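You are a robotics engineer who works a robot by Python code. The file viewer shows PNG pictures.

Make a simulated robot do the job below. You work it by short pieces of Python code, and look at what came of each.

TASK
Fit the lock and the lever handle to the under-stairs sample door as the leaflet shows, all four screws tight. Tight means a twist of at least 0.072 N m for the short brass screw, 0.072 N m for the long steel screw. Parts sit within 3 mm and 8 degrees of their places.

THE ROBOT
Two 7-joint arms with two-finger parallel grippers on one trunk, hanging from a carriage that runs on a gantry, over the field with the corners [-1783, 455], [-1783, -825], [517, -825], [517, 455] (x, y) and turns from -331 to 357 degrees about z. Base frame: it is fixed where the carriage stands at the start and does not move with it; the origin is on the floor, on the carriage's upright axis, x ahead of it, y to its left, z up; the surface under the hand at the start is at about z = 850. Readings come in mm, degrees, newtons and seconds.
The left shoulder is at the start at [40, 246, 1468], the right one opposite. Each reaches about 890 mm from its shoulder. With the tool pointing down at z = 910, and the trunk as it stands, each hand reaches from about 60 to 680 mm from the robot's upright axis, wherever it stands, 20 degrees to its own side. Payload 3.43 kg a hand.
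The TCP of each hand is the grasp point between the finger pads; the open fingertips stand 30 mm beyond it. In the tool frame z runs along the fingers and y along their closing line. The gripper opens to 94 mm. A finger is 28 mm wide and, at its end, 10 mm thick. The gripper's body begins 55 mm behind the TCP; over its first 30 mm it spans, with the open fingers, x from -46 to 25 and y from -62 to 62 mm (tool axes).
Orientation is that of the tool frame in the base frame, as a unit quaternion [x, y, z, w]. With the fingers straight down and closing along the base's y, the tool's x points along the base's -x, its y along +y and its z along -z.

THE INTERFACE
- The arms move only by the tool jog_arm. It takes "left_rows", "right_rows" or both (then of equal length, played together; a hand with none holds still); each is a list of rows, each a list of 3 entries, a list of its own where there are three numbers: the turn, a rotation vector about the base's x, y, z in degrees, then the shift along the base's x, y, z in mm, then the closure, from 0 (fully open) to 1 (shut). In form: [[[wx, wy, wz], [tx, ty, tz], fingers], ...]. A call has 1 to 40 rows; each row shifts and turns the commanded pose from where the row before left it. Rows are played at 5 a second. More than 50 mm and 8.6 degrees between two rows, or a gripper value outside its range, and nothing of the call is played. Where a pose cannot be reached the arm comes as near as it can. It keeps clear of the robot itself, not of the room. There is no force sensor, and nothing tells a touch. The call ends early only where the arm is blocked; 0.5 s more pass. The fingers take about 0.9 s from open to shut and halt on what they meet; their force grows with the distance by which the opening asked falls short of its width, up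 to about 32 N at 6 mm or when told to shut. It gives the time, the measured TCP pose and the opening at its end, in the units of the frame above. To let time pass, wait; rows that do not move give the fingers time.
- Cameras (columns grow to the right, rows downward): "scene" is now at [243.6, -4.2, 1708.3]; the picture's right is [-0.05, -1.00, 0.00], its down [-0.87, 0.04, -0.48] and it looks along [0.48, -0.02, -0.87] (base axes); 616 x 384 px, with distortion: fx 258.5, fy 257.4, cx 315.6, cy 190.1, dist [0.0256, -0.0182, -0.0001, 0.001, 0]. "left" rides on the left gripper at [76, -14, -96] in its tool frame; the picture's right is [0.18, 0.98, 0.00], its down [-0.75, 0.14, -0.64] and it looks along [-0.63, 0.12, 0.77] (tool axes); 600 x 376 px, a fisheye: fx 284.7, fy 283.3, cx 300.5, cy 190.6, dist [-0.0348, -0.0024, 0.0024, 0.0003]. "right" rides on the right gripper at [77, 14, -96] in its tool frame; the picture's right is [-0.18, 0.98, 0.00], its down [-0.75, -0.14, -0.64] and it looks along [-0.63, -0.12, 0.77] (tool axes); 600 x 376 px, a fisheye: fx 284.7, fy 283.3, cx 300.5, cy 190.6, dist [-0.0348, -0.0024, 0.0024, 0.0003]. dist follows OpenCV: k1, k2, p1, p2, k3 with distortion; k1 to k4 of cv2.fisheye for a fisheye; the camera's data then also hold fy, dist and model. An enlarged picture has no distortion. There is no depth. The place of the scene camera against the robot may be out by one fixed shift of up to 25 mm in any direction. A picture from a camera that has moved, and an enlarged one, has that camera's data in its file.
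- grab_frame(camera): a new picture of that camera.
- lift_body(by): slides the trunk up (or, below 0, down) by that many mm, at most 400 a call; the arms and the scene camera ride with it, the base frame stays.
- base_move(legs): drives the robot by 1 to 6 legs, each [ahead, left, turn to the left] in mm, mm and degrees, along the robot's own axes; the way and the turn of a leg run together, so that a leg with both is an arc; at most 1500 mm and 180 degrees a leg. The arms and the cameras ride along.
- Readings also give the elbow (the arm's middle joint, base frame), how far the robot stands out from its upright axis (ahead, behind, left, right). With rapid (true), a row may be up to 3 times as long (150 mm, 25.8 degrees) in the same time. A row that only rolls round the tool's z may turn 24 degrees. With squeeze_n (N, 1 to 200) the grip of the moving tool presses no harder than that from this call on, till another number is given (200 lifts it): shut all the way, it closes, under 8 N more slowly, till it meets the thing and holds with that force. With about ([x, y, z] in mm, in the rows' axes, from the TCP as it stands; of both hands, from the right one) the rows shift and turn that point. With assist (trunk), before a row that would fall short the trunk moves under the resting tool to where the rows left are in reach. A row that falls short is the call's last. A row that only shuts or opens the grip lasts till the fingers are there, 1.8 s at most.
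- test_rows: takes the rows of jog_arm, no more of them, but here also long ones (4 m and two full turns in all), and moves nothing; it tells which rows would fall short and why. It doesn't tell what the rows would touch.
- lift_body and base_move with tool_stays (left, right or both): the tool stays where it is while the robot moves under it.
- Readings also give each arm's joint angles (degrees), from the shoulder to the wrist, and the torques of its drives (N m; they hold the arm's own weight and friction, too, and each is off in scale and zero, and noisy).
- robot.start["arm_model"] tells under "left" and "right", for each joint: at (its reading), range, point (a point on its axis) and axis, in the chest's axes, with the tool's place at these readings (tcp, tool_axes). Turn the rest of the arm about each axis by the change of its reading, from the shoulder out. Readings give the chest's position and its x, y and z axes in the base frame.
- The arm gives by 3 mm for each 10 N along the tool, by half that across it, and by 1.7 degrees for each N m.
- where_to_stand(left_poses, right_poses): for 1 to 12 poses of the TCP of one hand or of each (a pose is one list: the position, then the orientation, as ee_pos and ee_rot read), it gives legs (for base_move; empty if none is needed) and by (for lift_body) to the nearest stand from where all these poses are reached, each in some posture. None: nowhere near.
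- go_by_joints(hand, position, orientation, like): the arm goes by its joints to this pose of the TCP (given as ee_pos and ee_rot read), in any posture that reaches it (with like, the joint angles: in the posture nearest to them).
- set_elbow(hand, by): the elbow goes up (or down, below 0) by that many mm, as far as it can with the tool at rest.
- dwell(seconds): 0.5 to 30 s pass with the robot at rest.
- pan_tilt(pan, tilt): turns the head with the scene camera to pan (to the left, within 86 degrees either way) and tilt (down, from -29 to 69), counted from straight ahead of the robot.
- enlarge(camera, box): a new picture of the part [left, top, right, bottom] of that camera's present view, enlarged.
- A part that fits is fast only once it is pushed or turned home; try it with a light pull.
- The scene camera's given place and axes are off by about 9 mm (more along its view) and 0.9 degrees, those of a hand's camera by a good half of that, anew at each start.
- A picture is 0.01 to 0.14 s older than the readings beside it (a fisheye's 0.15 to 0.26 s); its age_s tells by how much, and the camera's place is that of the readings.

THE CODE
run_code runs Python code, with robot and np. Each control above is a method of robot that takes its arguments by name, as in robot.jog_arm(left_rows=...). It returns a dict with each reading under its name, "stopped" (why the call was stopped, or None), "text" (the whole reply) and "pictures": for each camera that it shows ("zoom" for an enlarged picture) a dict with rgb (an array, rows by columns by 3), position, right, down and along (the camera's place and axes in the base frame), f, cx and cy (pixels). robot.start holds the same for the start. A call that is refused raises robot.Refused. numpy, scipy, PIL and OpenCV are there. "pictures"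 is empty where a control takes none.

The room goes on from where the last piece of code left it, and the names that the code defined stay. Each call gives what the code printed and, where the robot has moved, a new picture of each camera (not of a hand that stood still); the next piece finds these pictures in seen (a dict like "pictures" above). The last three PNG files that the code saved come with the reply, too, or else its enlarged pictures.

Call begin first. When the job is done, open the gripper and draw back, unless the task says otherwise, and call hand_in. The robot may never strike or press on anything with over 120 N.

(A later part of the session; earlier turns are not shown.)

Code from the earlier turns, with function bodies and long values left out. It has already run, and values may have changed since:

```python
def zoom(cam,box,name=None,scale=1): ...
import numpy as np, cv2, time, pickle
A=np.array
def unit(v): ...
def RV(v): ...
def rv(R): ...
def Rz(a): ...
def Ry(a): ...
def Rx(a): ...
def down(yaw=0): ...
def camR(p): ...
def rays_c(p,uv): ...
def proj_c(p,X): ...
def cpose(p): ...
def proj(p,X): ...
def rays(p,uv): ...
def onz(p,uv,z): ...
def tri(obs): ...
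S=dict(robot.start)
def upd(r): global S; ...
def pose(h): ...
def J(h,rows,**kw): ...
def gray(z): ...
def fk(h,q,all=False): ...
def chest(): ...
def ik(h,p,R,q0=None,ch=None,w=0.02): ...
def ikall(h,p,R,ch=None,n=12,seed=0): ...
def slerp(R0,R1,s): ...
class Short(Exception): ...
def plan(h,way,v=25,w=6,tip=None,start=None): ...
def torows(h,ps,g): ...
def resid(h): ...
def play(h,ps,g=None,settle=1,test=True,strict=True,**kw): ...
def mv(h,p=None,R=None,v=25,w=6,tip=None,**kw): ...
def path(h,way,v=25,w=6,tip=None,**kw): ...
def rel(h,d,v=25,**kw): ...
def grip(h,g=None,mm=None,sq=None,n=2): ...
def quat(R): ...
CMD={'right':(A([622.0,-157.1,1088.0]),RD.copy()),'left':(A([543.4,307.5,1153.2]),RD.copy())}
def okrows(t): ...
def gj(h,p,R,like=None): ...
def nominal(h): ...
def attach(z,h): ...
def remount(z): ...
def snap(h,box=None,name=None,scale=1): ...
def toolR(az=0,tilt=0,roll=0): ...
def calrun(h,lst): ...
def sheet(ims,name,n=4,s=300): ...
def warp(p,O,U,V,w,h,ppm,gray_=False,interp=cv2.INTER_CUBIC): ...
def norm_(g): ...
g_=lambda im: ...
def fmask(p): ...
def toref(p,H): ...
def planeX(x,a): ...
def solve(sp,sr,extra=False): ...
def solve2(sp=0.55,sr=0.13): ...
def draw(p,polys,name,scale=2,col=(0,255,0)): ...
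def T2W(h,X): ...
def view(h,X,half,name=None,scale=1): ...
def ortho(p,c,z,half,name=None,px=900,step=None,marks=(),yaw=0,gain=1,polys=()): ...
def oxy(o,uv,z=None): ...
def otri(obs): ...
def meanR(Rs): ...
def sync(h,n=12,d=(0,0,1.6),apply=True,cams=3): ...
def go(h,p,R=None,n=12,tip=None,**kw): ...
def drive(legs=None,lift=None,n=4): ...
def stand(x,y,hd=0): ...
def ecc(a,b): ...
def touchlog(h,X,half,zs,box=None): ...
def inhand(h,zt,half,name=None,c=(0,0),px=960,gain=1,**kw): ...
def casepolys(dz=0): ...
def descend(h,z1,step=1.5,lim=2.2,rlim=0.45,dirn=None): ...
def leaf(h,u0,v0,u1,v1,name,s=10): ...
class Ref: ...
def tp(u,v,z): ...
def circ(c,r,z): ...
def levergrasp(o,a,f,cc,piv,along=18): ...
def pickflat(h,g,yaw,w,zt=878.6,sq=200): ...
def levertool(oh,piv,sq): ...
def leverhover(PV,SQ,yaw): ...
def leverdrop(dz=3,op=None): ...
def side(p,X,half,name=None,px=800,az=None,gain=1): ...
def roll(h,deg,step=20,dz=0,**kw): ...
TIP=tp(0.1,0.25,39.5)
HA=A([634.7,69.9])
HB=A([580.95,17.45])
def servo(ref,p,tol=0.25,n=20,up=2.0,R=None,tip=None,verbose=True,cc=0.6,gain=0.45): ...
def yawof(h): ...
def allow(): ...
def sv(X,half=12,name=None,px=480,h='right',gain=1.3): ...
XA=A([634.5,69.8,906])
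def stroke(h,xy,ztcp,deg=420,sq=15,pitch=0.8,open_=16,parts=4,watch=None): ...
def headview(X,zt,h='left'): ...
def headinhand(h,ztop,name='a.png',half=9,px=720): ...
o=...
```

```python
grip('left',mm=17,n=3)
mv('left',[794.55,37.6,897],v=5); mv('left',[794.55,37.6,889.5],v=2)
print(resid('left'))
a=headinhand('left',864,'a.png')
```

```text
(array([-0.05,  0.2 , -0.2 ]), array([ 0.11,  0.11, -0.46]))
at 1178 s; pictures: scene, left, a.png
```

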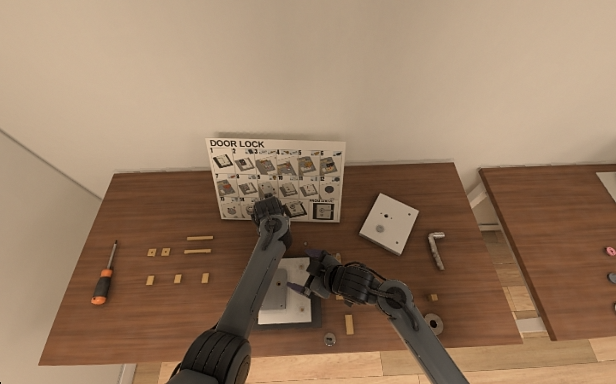

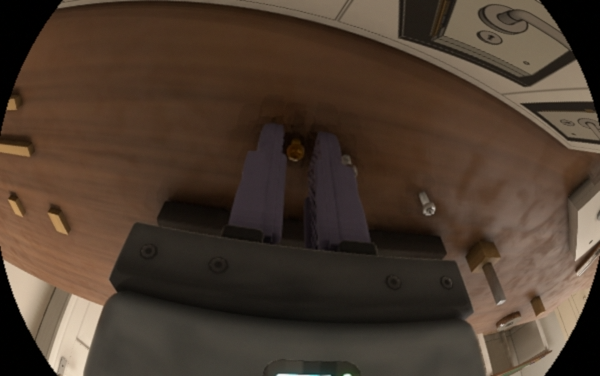

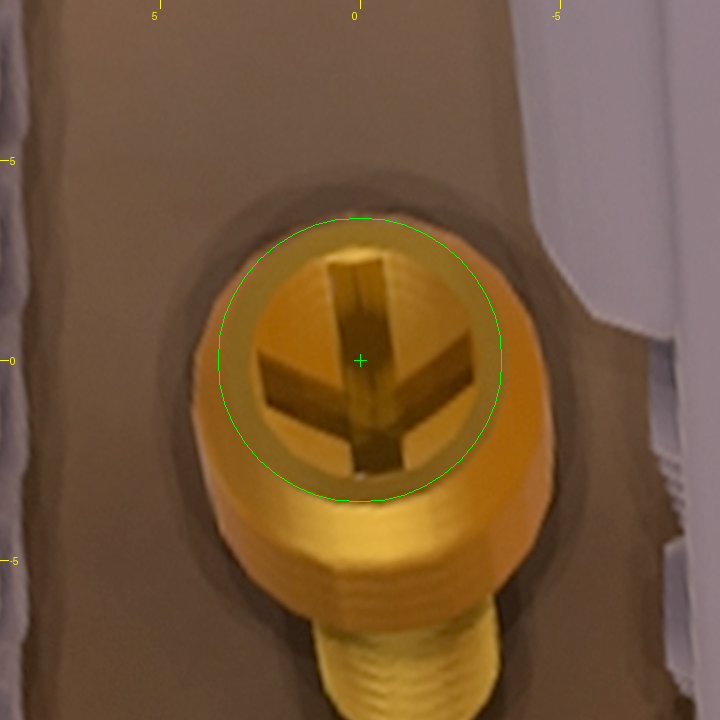

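```python
print(grip('left',1,sq=15,n=4))
rel('left',[0,0,6],v=2); rel('left',[0,0,70],v=12,settle=2)
print(S['left_opening'])
a=inhand('left',25.5,9,'a.png',px=720,gain=1.4,marks=[(0,0,-25.5),(0,0,-39.5)],polys=[circ((0,0),3.55,-25.5),circ((0,0),2.4,-39.5)])
```

```text
8.3
8.3
at 1182 s; pictures: scene, left, a.png
```

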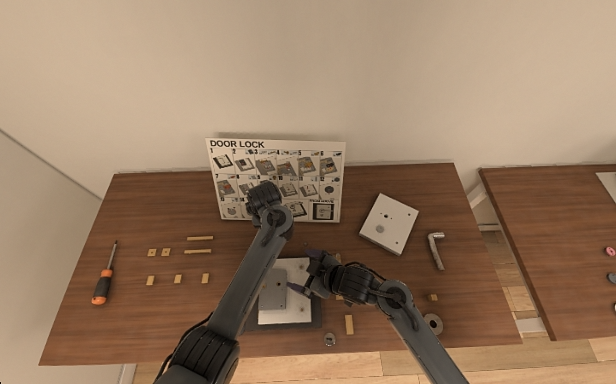

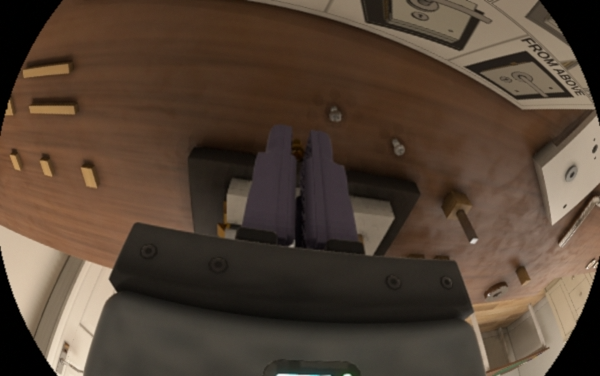

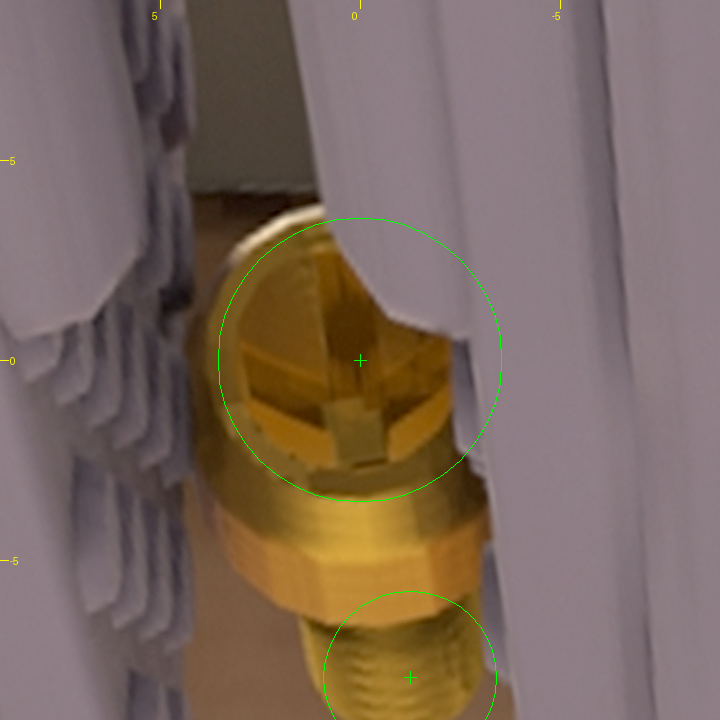

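```python
mv('left',[740,37,970],down(180),v=15)
stand(130,-100)
print(CMD['left'][0],CMD['right'][0])
mv('right',[508,-108,948],toolR(60,45,0),v=15)
XB=A([581.0,17.5,900.2])
print(HA,HB,XA,TIP)
mv('left',[575,17.5,960],down(180),v=15)
go('left',[575,17.5,950],down(180),v=5)
c=view('left',XB,20); o=ortho(c,XB[:2],900.2,12,'a.png',px=720,gain=1.3,marks=[XB[:2]],polys=[circ(XB[:2],2.75,900.2)])
b=sv(XB+[0,0,5],15,'b.png',px=720)
```

```text
drive None [128.8, -95.8, 0.3] [129.5, -99.4, 1468.7] []
[603.9   13.32 969.12] [523.33 -77.92 967.08]
[634.7  69.9] [580.95  17.45] [634.5  69.8 906. ] [-0.1   0.25 39.5 ]
at 1200 s; pictures: scene, right, left, a.png, b.png
```

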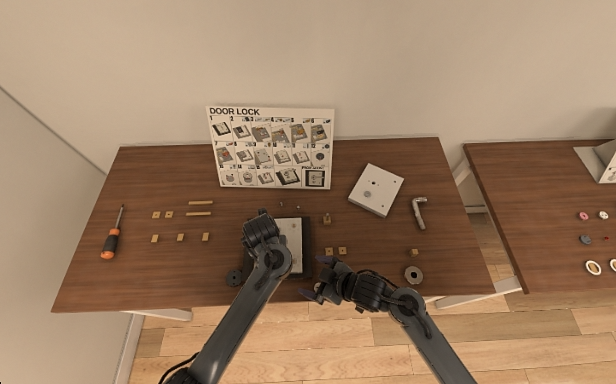

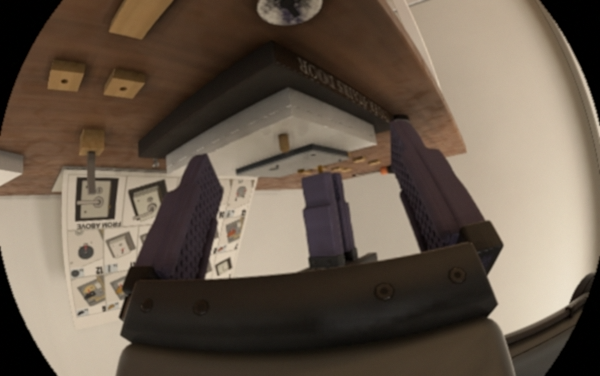

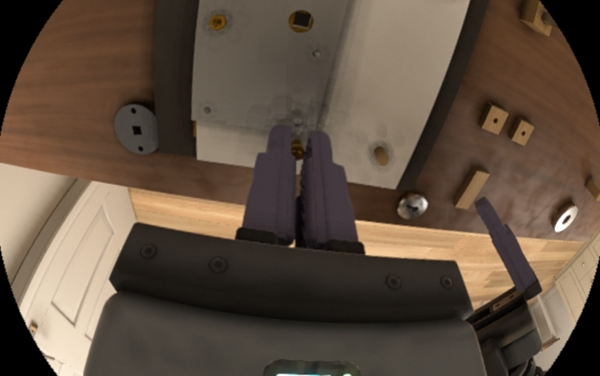

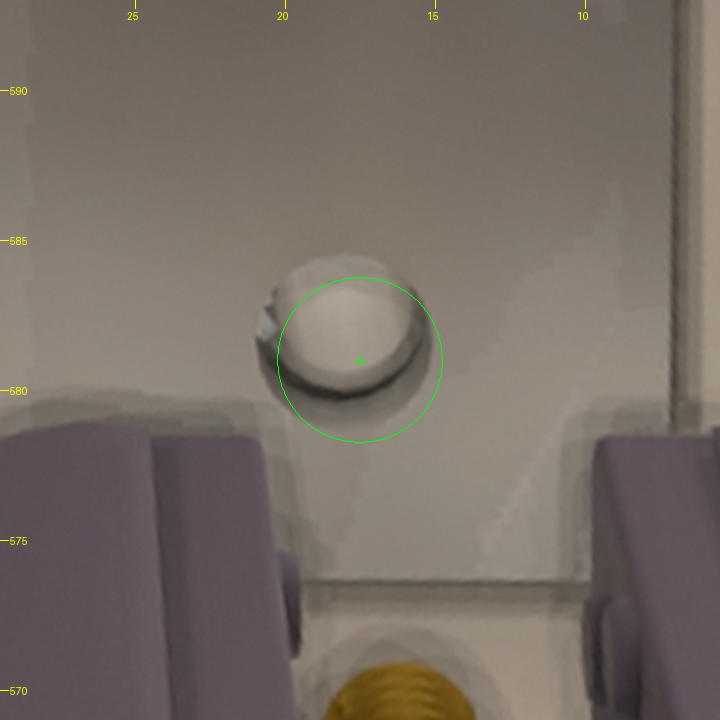

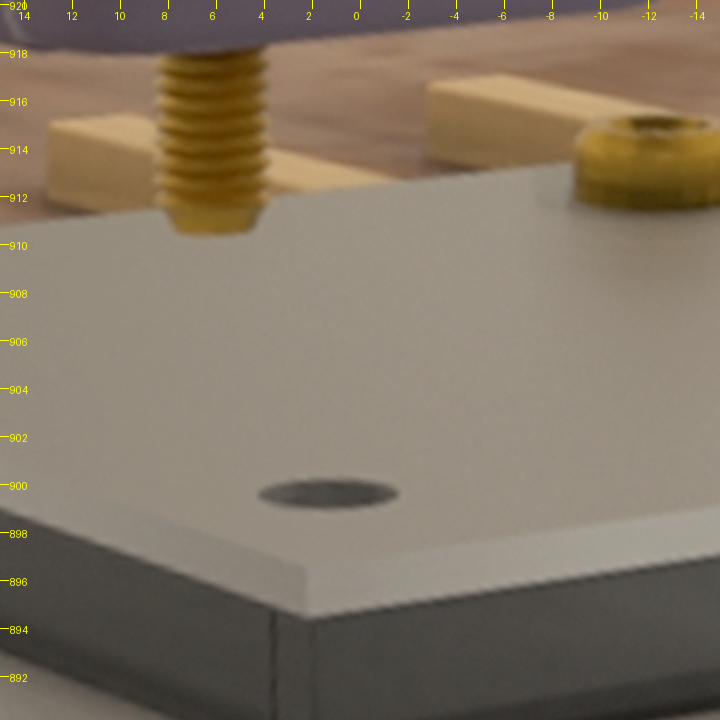

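```python
XB=A([581.6,18.0,900.2])
mv('left',[581.7,18.3,946],v=3,test=False); mv('left',[581.7,18.3,941.7],v=1.5,test=False)
def look2(X,zt=None,half=8):
    c=view('left',X,16); o=ortho(c,X[:2],X[2],half,None,560,gain=1.3,marks=[X[:2]],polys=[circ(X[:2],2.9,X[2])])
    b=sv(X+[0,0,3],half,None,px=560)
    sheet([o,b],'a.png',2,560)
    return o,b
look2(XB); print(resid('left'))
```

```text
(array([-0.9,  0.9,  0.5]), array([-0.34,  0.11,  0.  ]))
at 1202 s; pictures: scene, left, a.png
```

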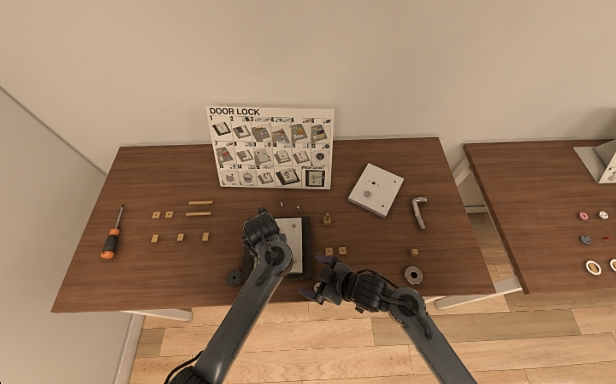

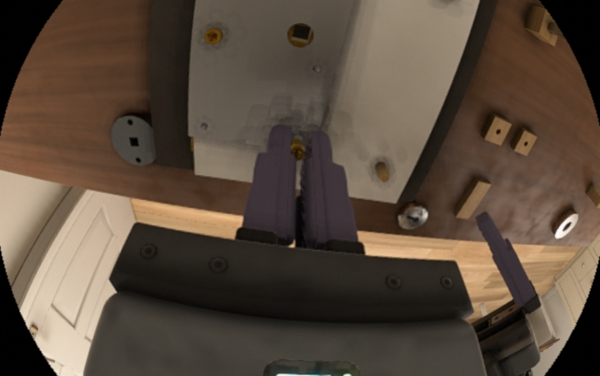

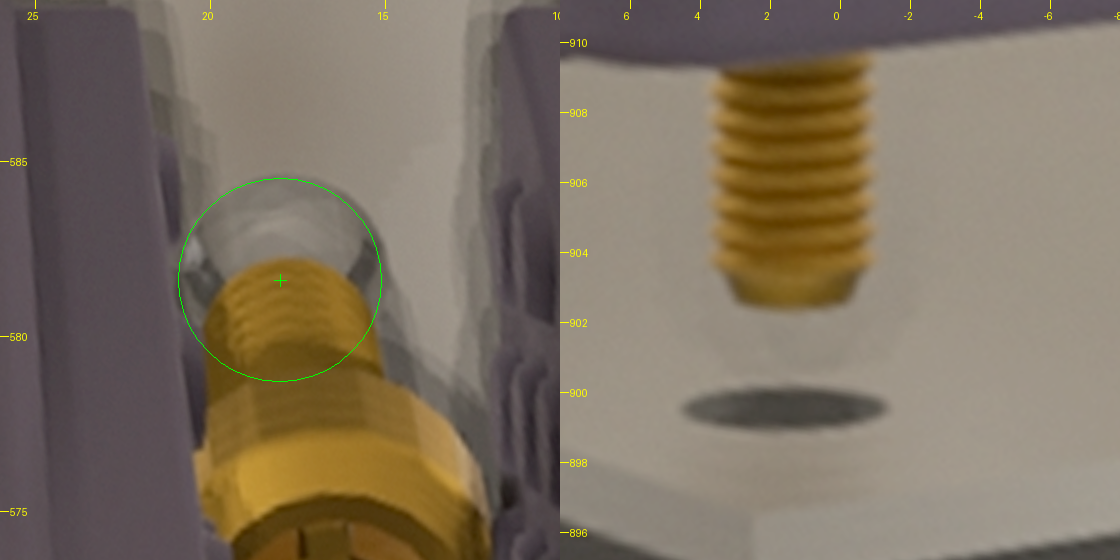

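```python
descend('left',934.0,step=1.3)
look2(XB); print(resid('left'))
```

```text
940.4 [-0.2  1.  -0.9] [0. 0. 0.]
939.1 [-1.5  0.3  0.5] [0. 0. 0.]
937.8 [ 0.   0.2 -0.5] [0. 0. 0.]
936.5 [-1.7 -0.6 -0.4] [0. 0. 0.]
935.2 [-1.5  0.2  0.4] [0. 0. 0.]
934.0 [ 0.2  0.  -0.3] [0. 0. 0.]
(array([ 0.2,  0. , -0.3]), array([-0.34,  0.11,  0.  ]))
at 1205 s; pictures: scene, left, a.png
```

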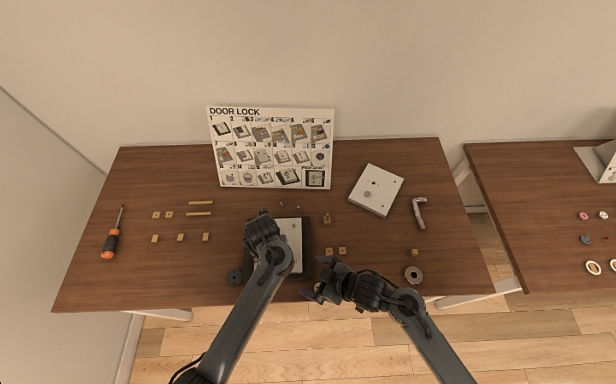

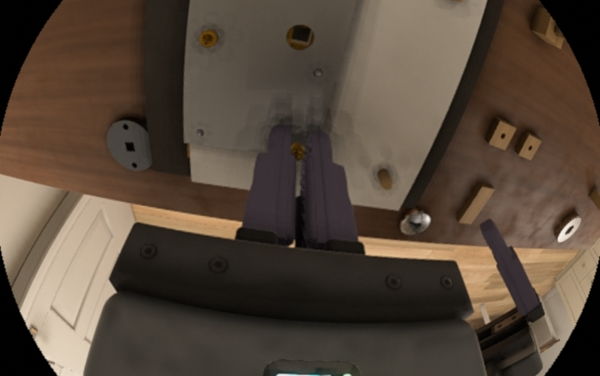

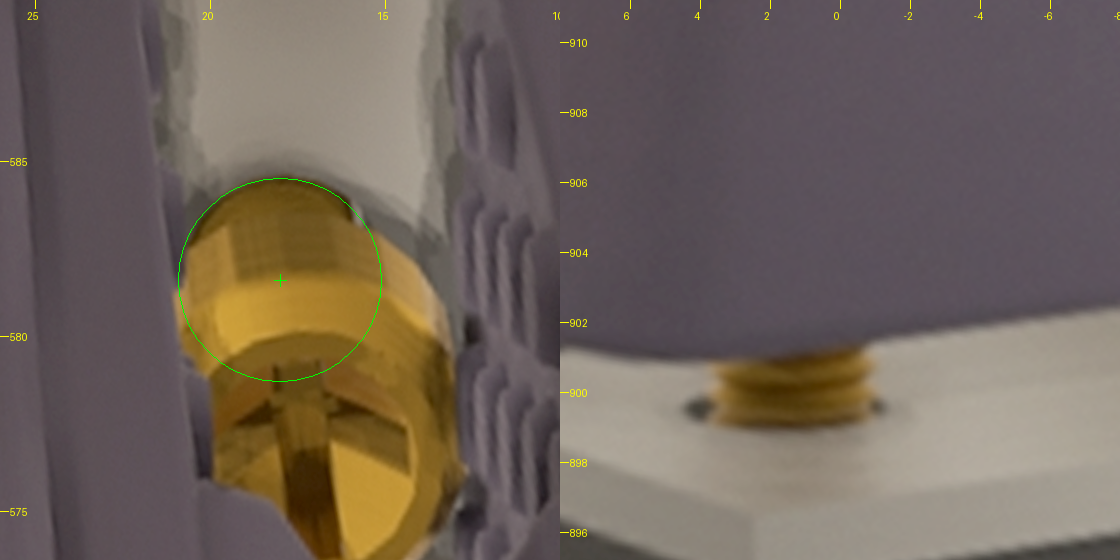

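```python
mv('left',[581.7,18.3,932.6],v=1,test=False)
print(allow())
for i in range(4):
    roll('left',105,step=12,dz=-0.8*105/360,strict=False); print(S['left_joint torques'][6],S['left_opening'],resid('left'),allow())
grip('left',mm=16,n=3); rel('left',[0,0,9],v=4,test=False); roll('left',-420,step=22,settle=2)
print(yawof('left'),resid('left'))
sheet(headview(XB,906),'a.png',2,480)
```

```text
[' [360.0, -50.0]']
-0.02 8.3 (array([-0.1 , -0.5 , -0.77]), array([-0.28,  0.36, -0.27])) [' [330.0, -150.0]']
-0.15 8.3 (array([-0.4 , -1.  , -0.83]), array([ 0.08, -0.14, -0.27])) [' [230.0, -250.0]']
-0.13 8.3 (array([-0.2, -0.3, -0.3]), array([-0.42, -0.18, -0.23])) [' [130.0, -360.0]']
-0.13 8.2 (array([-1.4 , -0.3 , -0.47]), array([-0.36,  0.07, -0.  ])) [' [20.0, -360.0]']
-180.0 (array([-0.8 ,  0.4 ,  0.13]), array([-0.46, -0.23, -0.11]))
at 1221 s; pictures: scene, left, a.png
```

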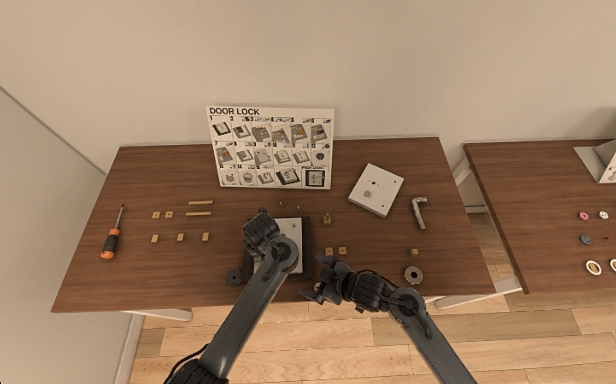

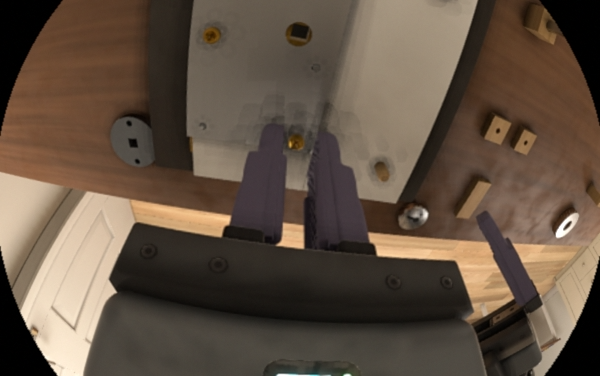

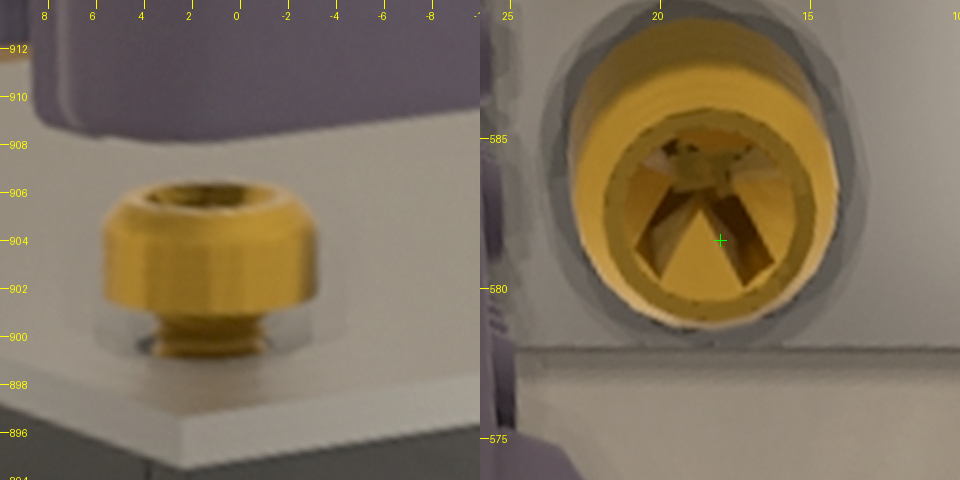

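```python
stroke('left',(582.2,18.3),931.9)
sheet(headview(XB,905.2),'a.png',2,480)
```

```text
grip 7.9 [(-0.16, 7.9, [-0.2, 0.0, 0.3]), (-0.07, 7.9, [-0.5, 0.1, 0.5]), (-0.15, 8.4, [-0.4, 0.3, 0.7]), (0.01, 8.4, [-0.4, 0.5, 1.0])]
at 1239 s; pictures: scene, a.png
```

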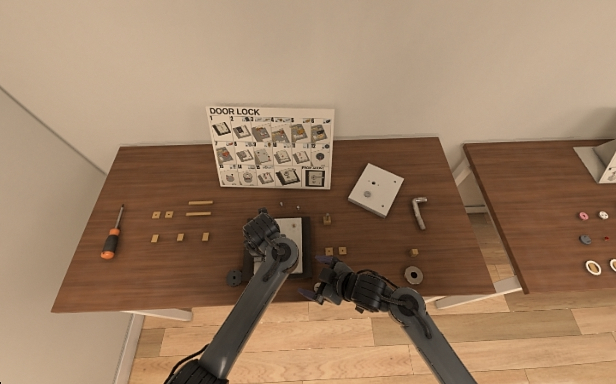

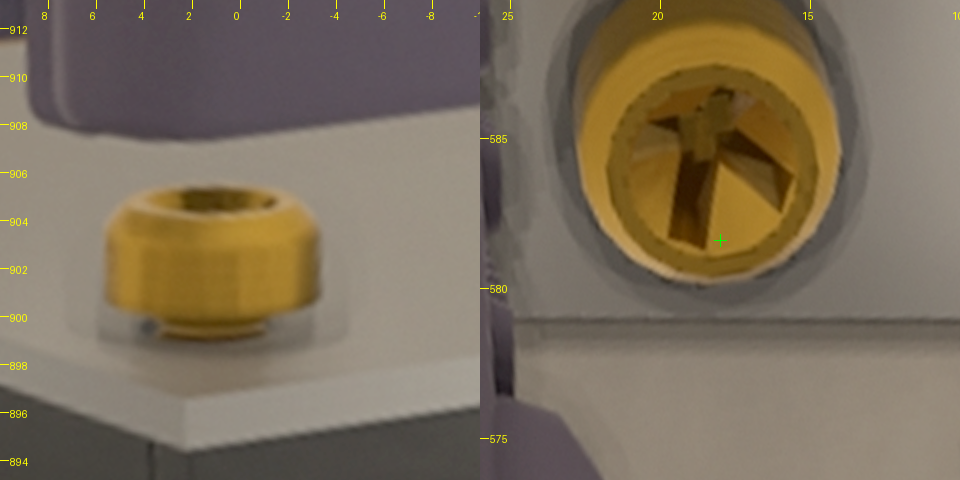

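```python
print(go('left',[582.2,18.3,940],down(180)))
sheet(headview(XB,905.3),'b.png',2,480)
mv('left',[582.2,18.3,934],v=3,test=False); mv('left',[582.2,18.3,931.2],v=1.5,test=False)
a=headinhand('left',905.3,'a.png')
```

```text
(array([-0.78,  0.73,  1.55]), array([-0.06, -0.29, -0.31]))
at 1249 s; pictures: scene, left, b.png, a.png
```

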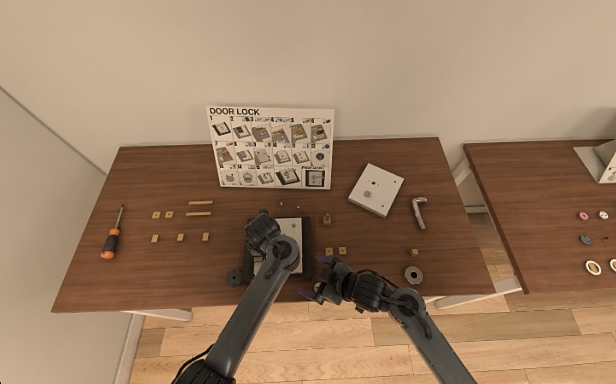

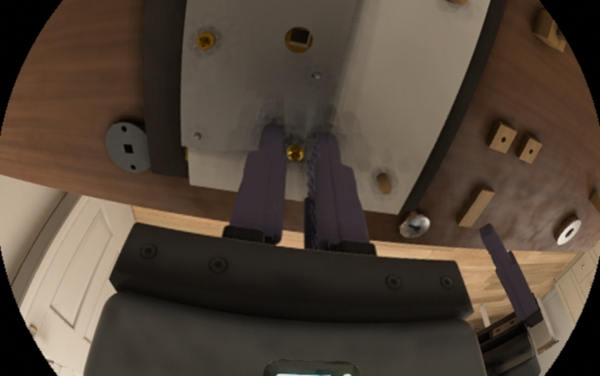

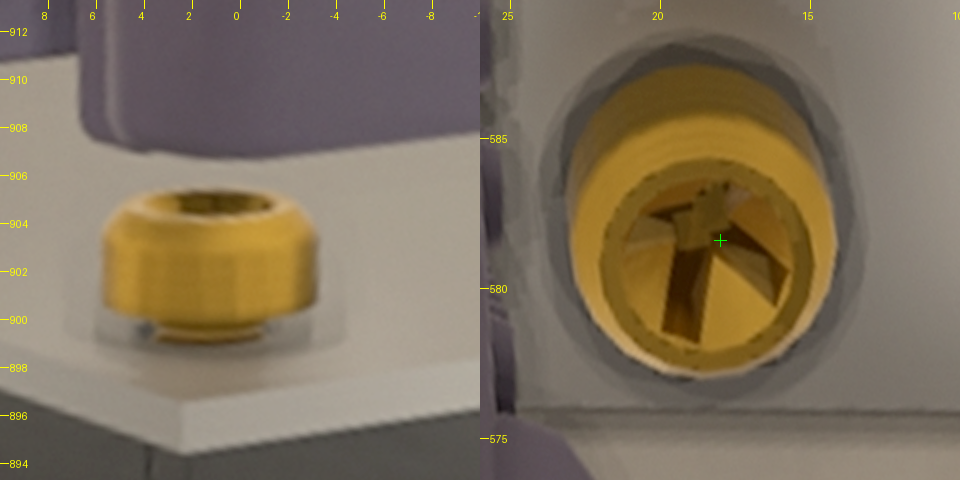

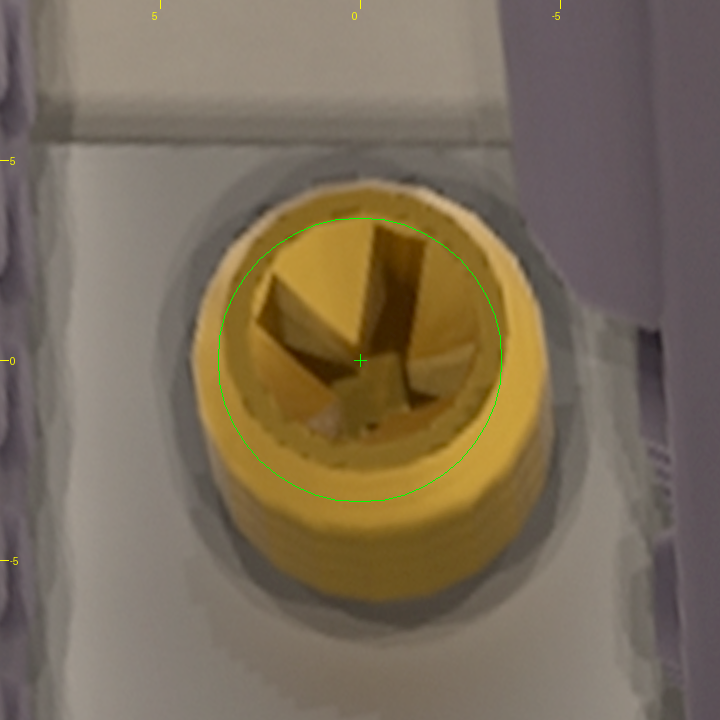

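```python
mv('left',[581.6,18.4,933.5],v=2,test=False); mv('left',[581.6,18.4,931.4],v=1.5,test=False)
print(grip('left',1,sq=15,n=4))
ims=[headinhand('left',905.3,None,half=7,px=300)]
for i in range(7):
    roll('left',60,step=12,dz=-0.08,strict=False); print(S['left_joint torques'][6],S['left_opening'],resid('left'))
    ims.append(headinhand('left',905.2-0.13*i,None,half=7,px=300))
sheet(ims,'a.png',4,300)
```

```text
7.9
-0.1 7.9 (array([-0.3 , -1.1 , -0.22]), array([ 0.02,  0.26, -0.  ]))
0.0 7.9 (array([-0.8 , -1.2 , -0.54]), array([-0. ,  0. , -0.1]))
-0.12 7.9 (array([-0.7 , -0.8 ,  0.24]), array([-0.11, -0.  , -0.  ]))
0.05 7.9 (array([0.1 , 0.8 , 0.42]), array([-0.1 ,  0.06, -0.  ]))
0.07 7.9 (array([ 1.7, -0.4,  0.6]), array([0.04, 0.16, 0.1 ]))
-0.05 7.9 (array([ 0.  ,  0.3 , -0.32]), array([-0.11,  0.11, -0.  ]))
0.04 7.9 (array([ 0.7 , -0.1 ,  1.46]), array([-0.3 ,  0.17, -0.16]))
at 1263 s; pictures: scene, left, a.png
```

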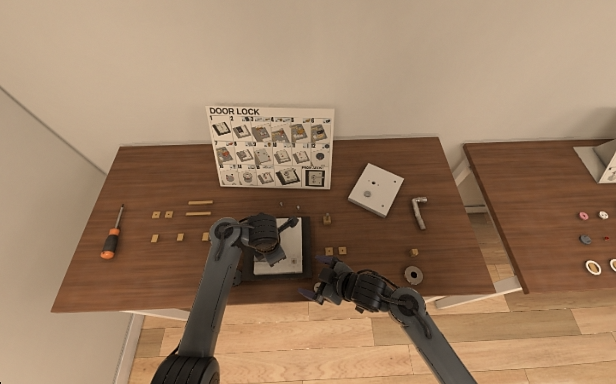

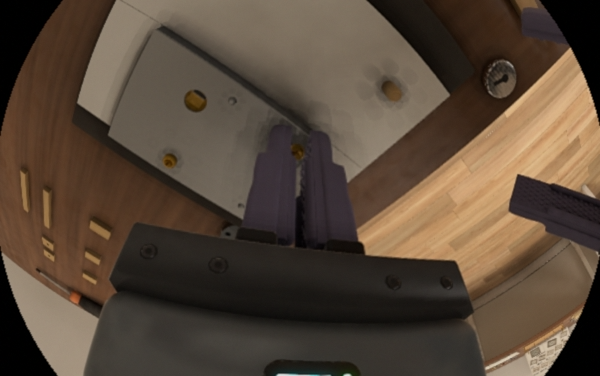

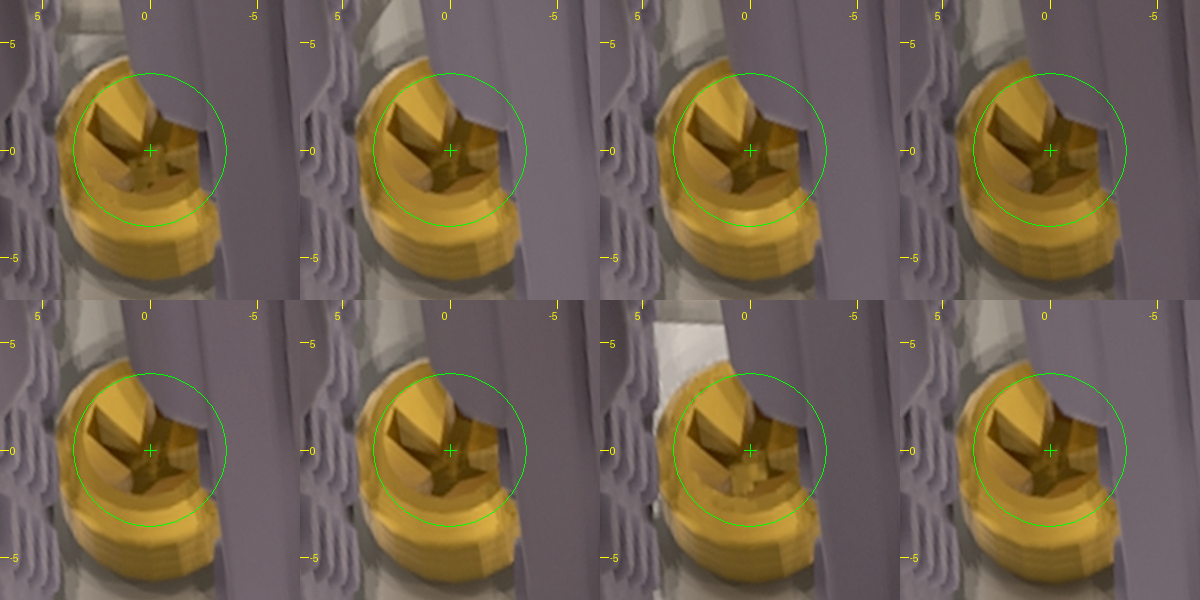

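```python
grip('left',mm=16,n=3); rel('left',[0,0,9],v=4,test=False); roll('left',-420,step=22,settle=2)
print(go('left',[581.6,18.4,940],down(180)))
sheet(headview(XB,904.4),'b.png',2,480)
mv('left',[581.6,18.4,934],v=3,test=False); mv('left',[581.6,18.4,931.0],v=1.5,test=False)
a=headinhand('left',904.4,'a.png')
```

```text
(array([ 0.25, -0.29,  0.87]), array([0.07, 0.19, 0.19]))
at 1280 s; pictures: scene, left, b.png, a.png
```

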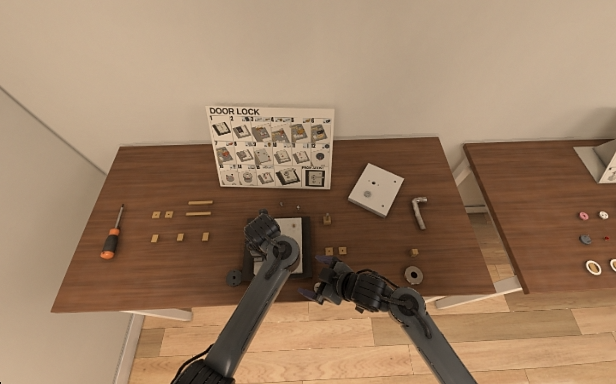

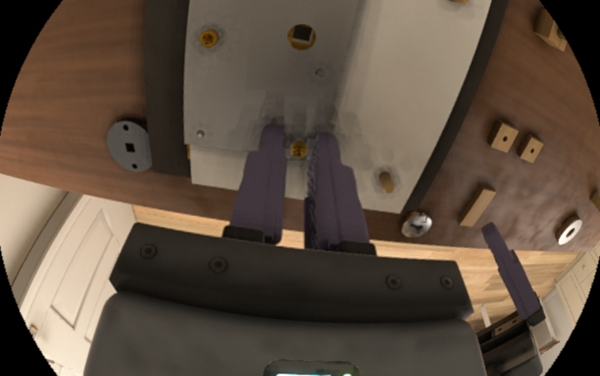

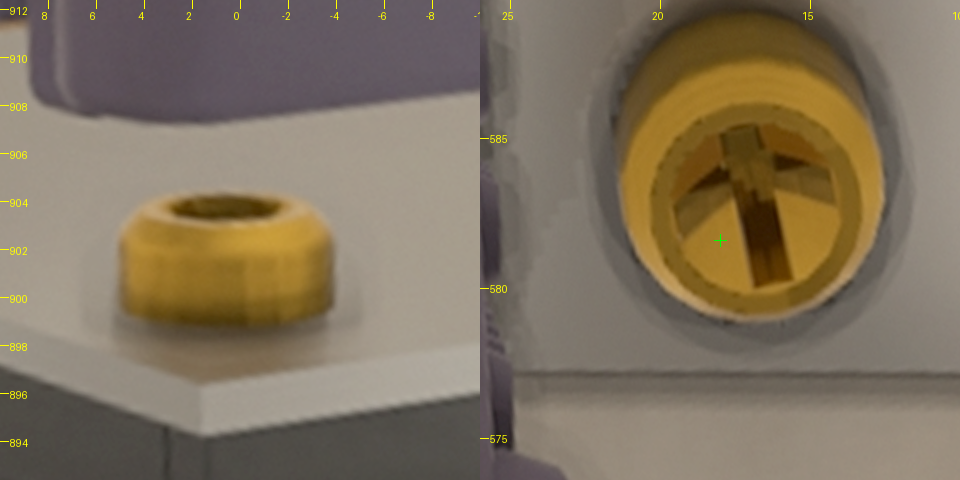

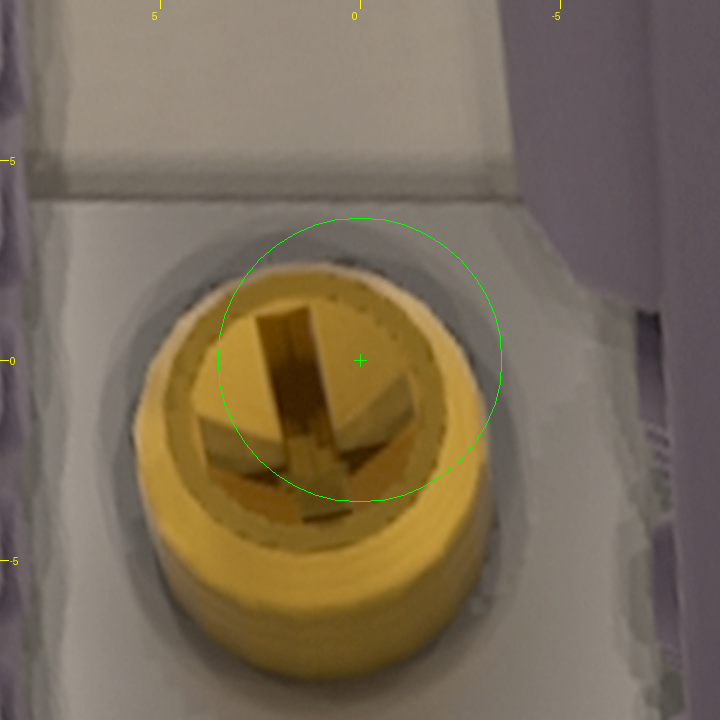

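```python
mv('left',[582.6,17.2,933.5],v=2,test=False); mv('left',[582.6,17.2,930.8],v=1.5,test=False)
ims=[headinhand('left',904.4,None,half=7,px=300)]
print(grip('left',1,sq=15,n=4))
ims.append(headinhand('left',904.4,None,half=7,px=300))
for i in range(6):
    roll('left',20,step=7,strict=False); print(S['left_joint torques'][6],S['left_opening'],resid('left'))
    ims.append(headinhand('left',904.4,None,half=7,px=300))
sheet(ims,'a.png',4,300)
```

```text
8.0
-0.15 8.0 (array([ 0. ,  0.3, -0.8]), array([-0.32,  0.17, -0.28]))
-0.16 8.0 (array([-0.4,  0.1, -0.8]), array([-0.4 , -0.1 ,  0.01]))
-0.09 8.0 (array([ 0.3, -0.7, -1.6]), array([-0.51,  0.03, -0.41]))
-0.07 8.0 (array([ 0.1, -0.9, -1.7]), array([-0.44,  0.37, -0.18]))
-0.11 8.0 (array([-1.6, -1.3,  0. ]), array([-0.21,  0.42, -0.3 ]))
-0.18 8.0 (array([-2. , -1.2, -0.1]), array([-0.03,  0.51,  0.16]))
at 1289 s; pictures: scene, left, a.png
```

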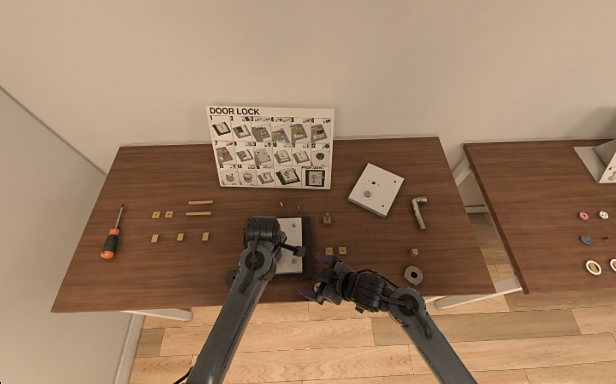

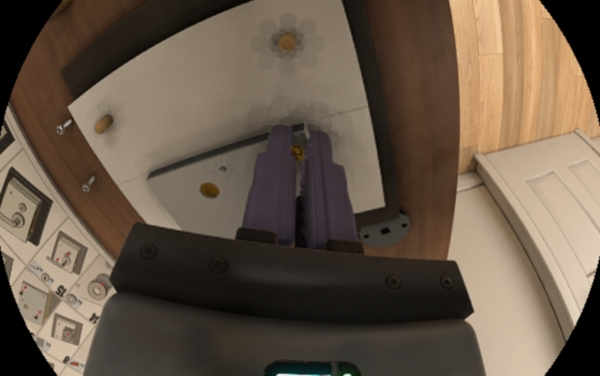

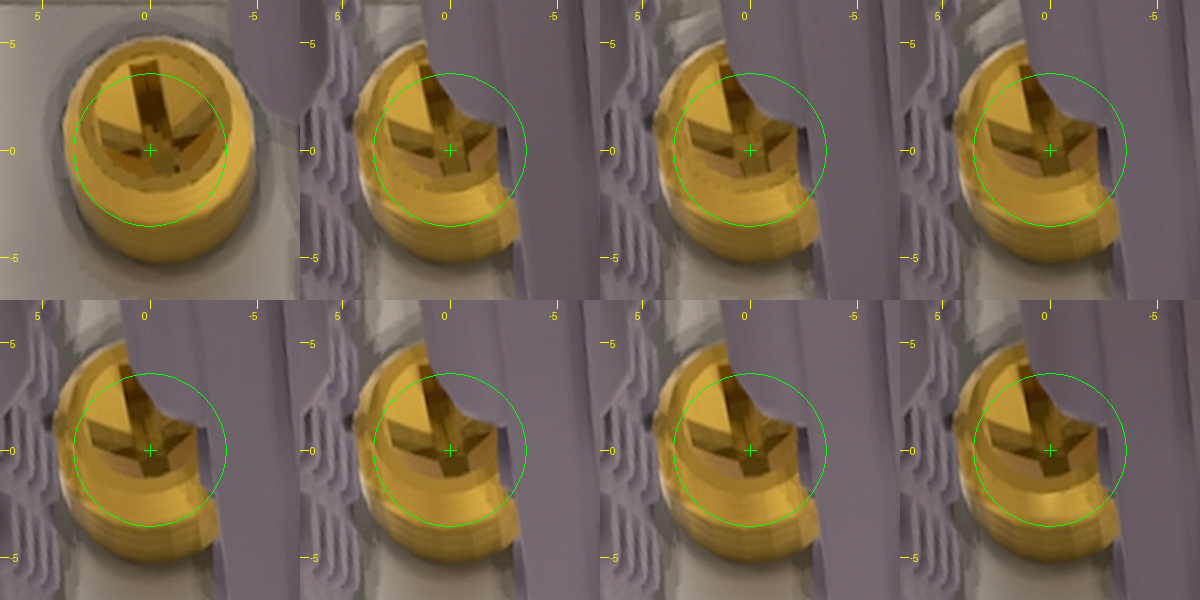

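```python
ims=[]
for i in range(8):
    roll('left',20,step=7,strict=False); print(S['left_joint torques'][6],S['left_opening'],resid('left'))
    ims.append(headinhand('left',904.4,None,half=7,px=300))
sheet(ims,'a.png',4,300); print(yawof('left'))
```

```text
-0.05 8.0 (array([-1.7, -0.4, -0.3]), array([ 0.24,  0.33, -0.12]))
-0.11 8.0 (array([-1.8,  0.1, -0.9]), array([ 0.11,  0.72, -0.08]))
-0.23 8.0 (array([-1.8,  0.6, -1. ]), array([ 0.11,  0.57, -0.11]))
-0.14 8.0 (array([-0.8,  1.4, -0.4]), array([0.38, 0.17, 0.19]))
-0.14 8.1 (array([0.3, 0.5, 0.3]), array([ 0.55,  0.17, -0.49]))
-0.19 8.0 (array([-0.2, -0.3,  0.3]), array([ 0.3 , -0.17, -0.26]))
-0.22 8.1 (array([-0.6, -0.2,  0.3]), array([-0.03,  0.32, -0.18]))
-0.21 8.1 (array([-1.1,  0.1, -1. ]), array([-0.06,  0.25, -0.23]))
-99.99999999999996
at 1296 s; pictures: scene, left, a.png
```

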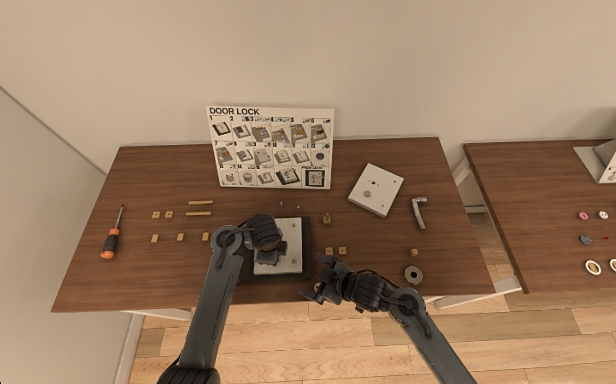

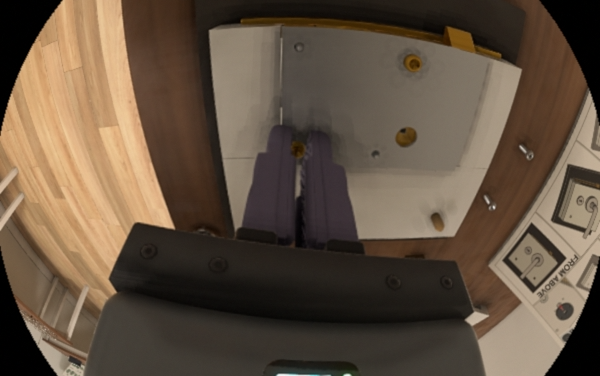

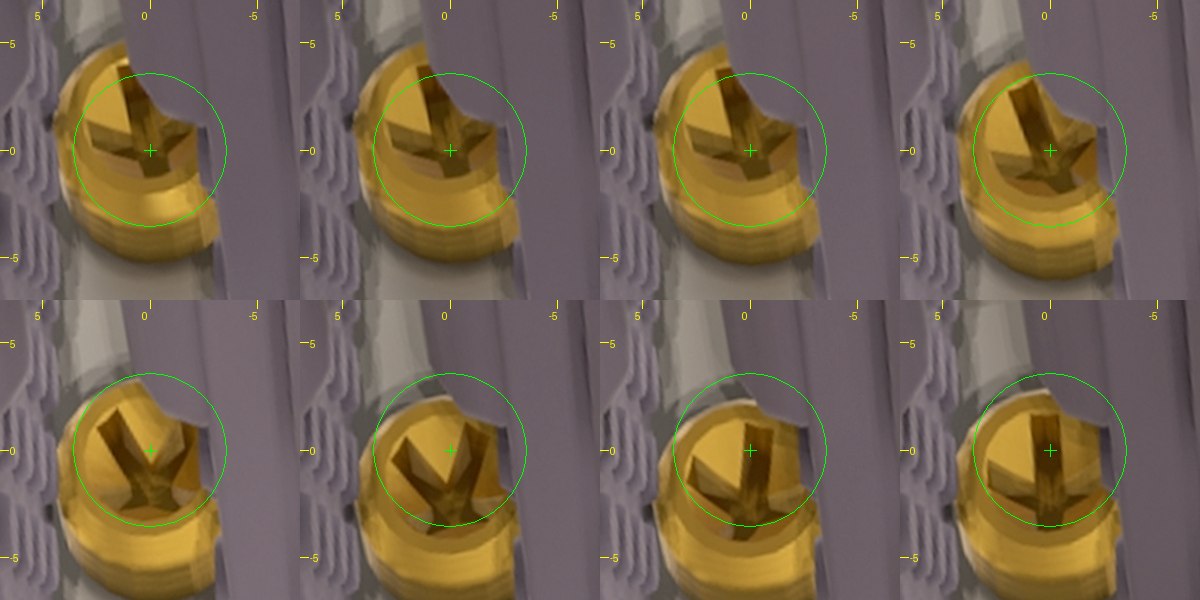

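```python
grip('left',mm=16,n=3); rel('left',[0,0,9],v=4,test=False); roll('left',-190,step=22,settle=2)
print(yawof('left'))
print(go('left',[581.6,18.0,940],down(90)))
free=[]
for i in range(8):
    roll('left',10,step=5,strict=False); free.append(S['left_joint torques'][6])
print(free,np.mean(free))
roll('left',-85,step=20); roll('left',5,step=5)
mv('left',[581.6,18.0,934],v=3,test=False); mv('left',[581.6,18.0,931.0],v=1.5,test=False)
a=headinhand('left',904.2,'a.png'); print(resid('left'))
```

```text
90.00000000000006
(array([ 0.49,  0.16, -0.69]), array([-0.05,  0.25, -0.13]))
[0.0, -0.04, -0.06, -0.08, -0.13, 0.02, -0.07, -0.05] -0.051250000000000004
(array([-0.2,  0.3, -0.4]), array([ 0.24,  0.08, -0.32]))
at 1319 s; pictures: scene, left, a.png
```

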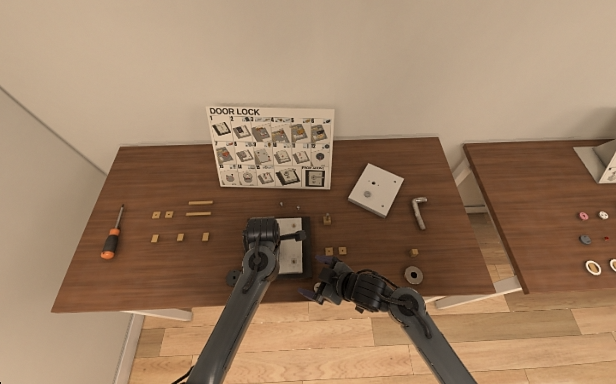

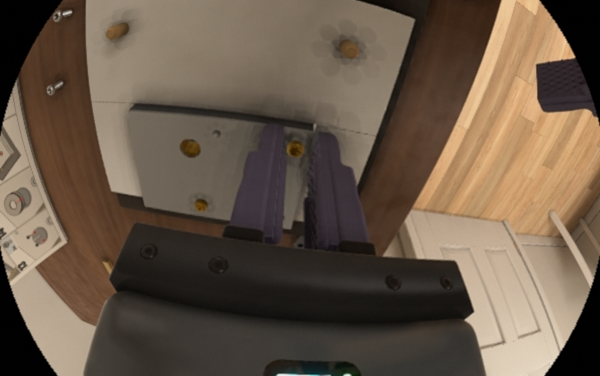

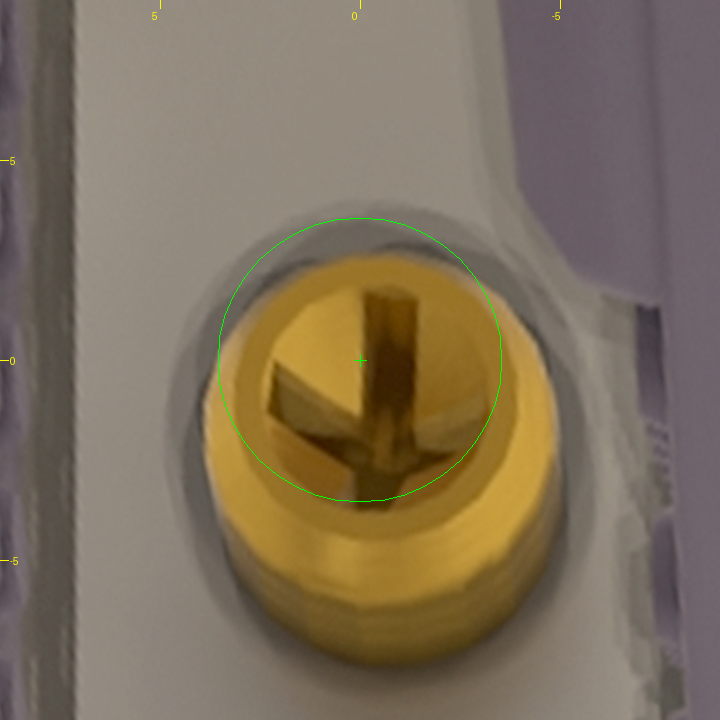

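```python
mv('left',[581.9,17.6,933],v=2,test=False); mv('left',[581.9,17.6,930.5],v=1.5,test=False)
ims=[sv(XB+[0,0,2],20,None,px=300)]
print(grip('left',1,sq=30,n=4))
ims.append(headinhand('left',904.2,None,half=7,px=300)); tq=[]
for i in range(6):
    roll('left',10,step=5,strict=False); print(S['left_joint torques'][6],S['left_opening'],resid('left')); tq.append(S['left_joint torques'][6])
    ims.append(headinhand('left',904.2,None,half=7,px=300))
sheet(ims,'a.png',4,300); print(np.mean(tq))
```

```text
7.2
-0.05 7.9 (array([-0.3, -0.7,  1.1]), array([ 0.16, -0.01,  0.34]))
-0.22 8.0 (array([-0.4, -0.7,  1.1]), array([ 0.25,  0.04, -0.2 ]))
-0.25 8.0 (array([-0.6, -0.7,  1.1]), array([ 0.31, -0.08, -0.16]))
-0.14 7.5 (array([-0.6, -0.7,  1.1]), array([ 0.1 ,  0.05, -0.05]))
-0.02 7.4 (array([-0.7, -0.5,  1.1]), array([-0.11, -0.04, -0.12]))
-0.25 7.5 (array([-0.7, -0.4,  1. ]), array([-0.06,  0.22, -0.2 ]))
-0.155
at 1326 s; pictures: scene, left, a.png
```

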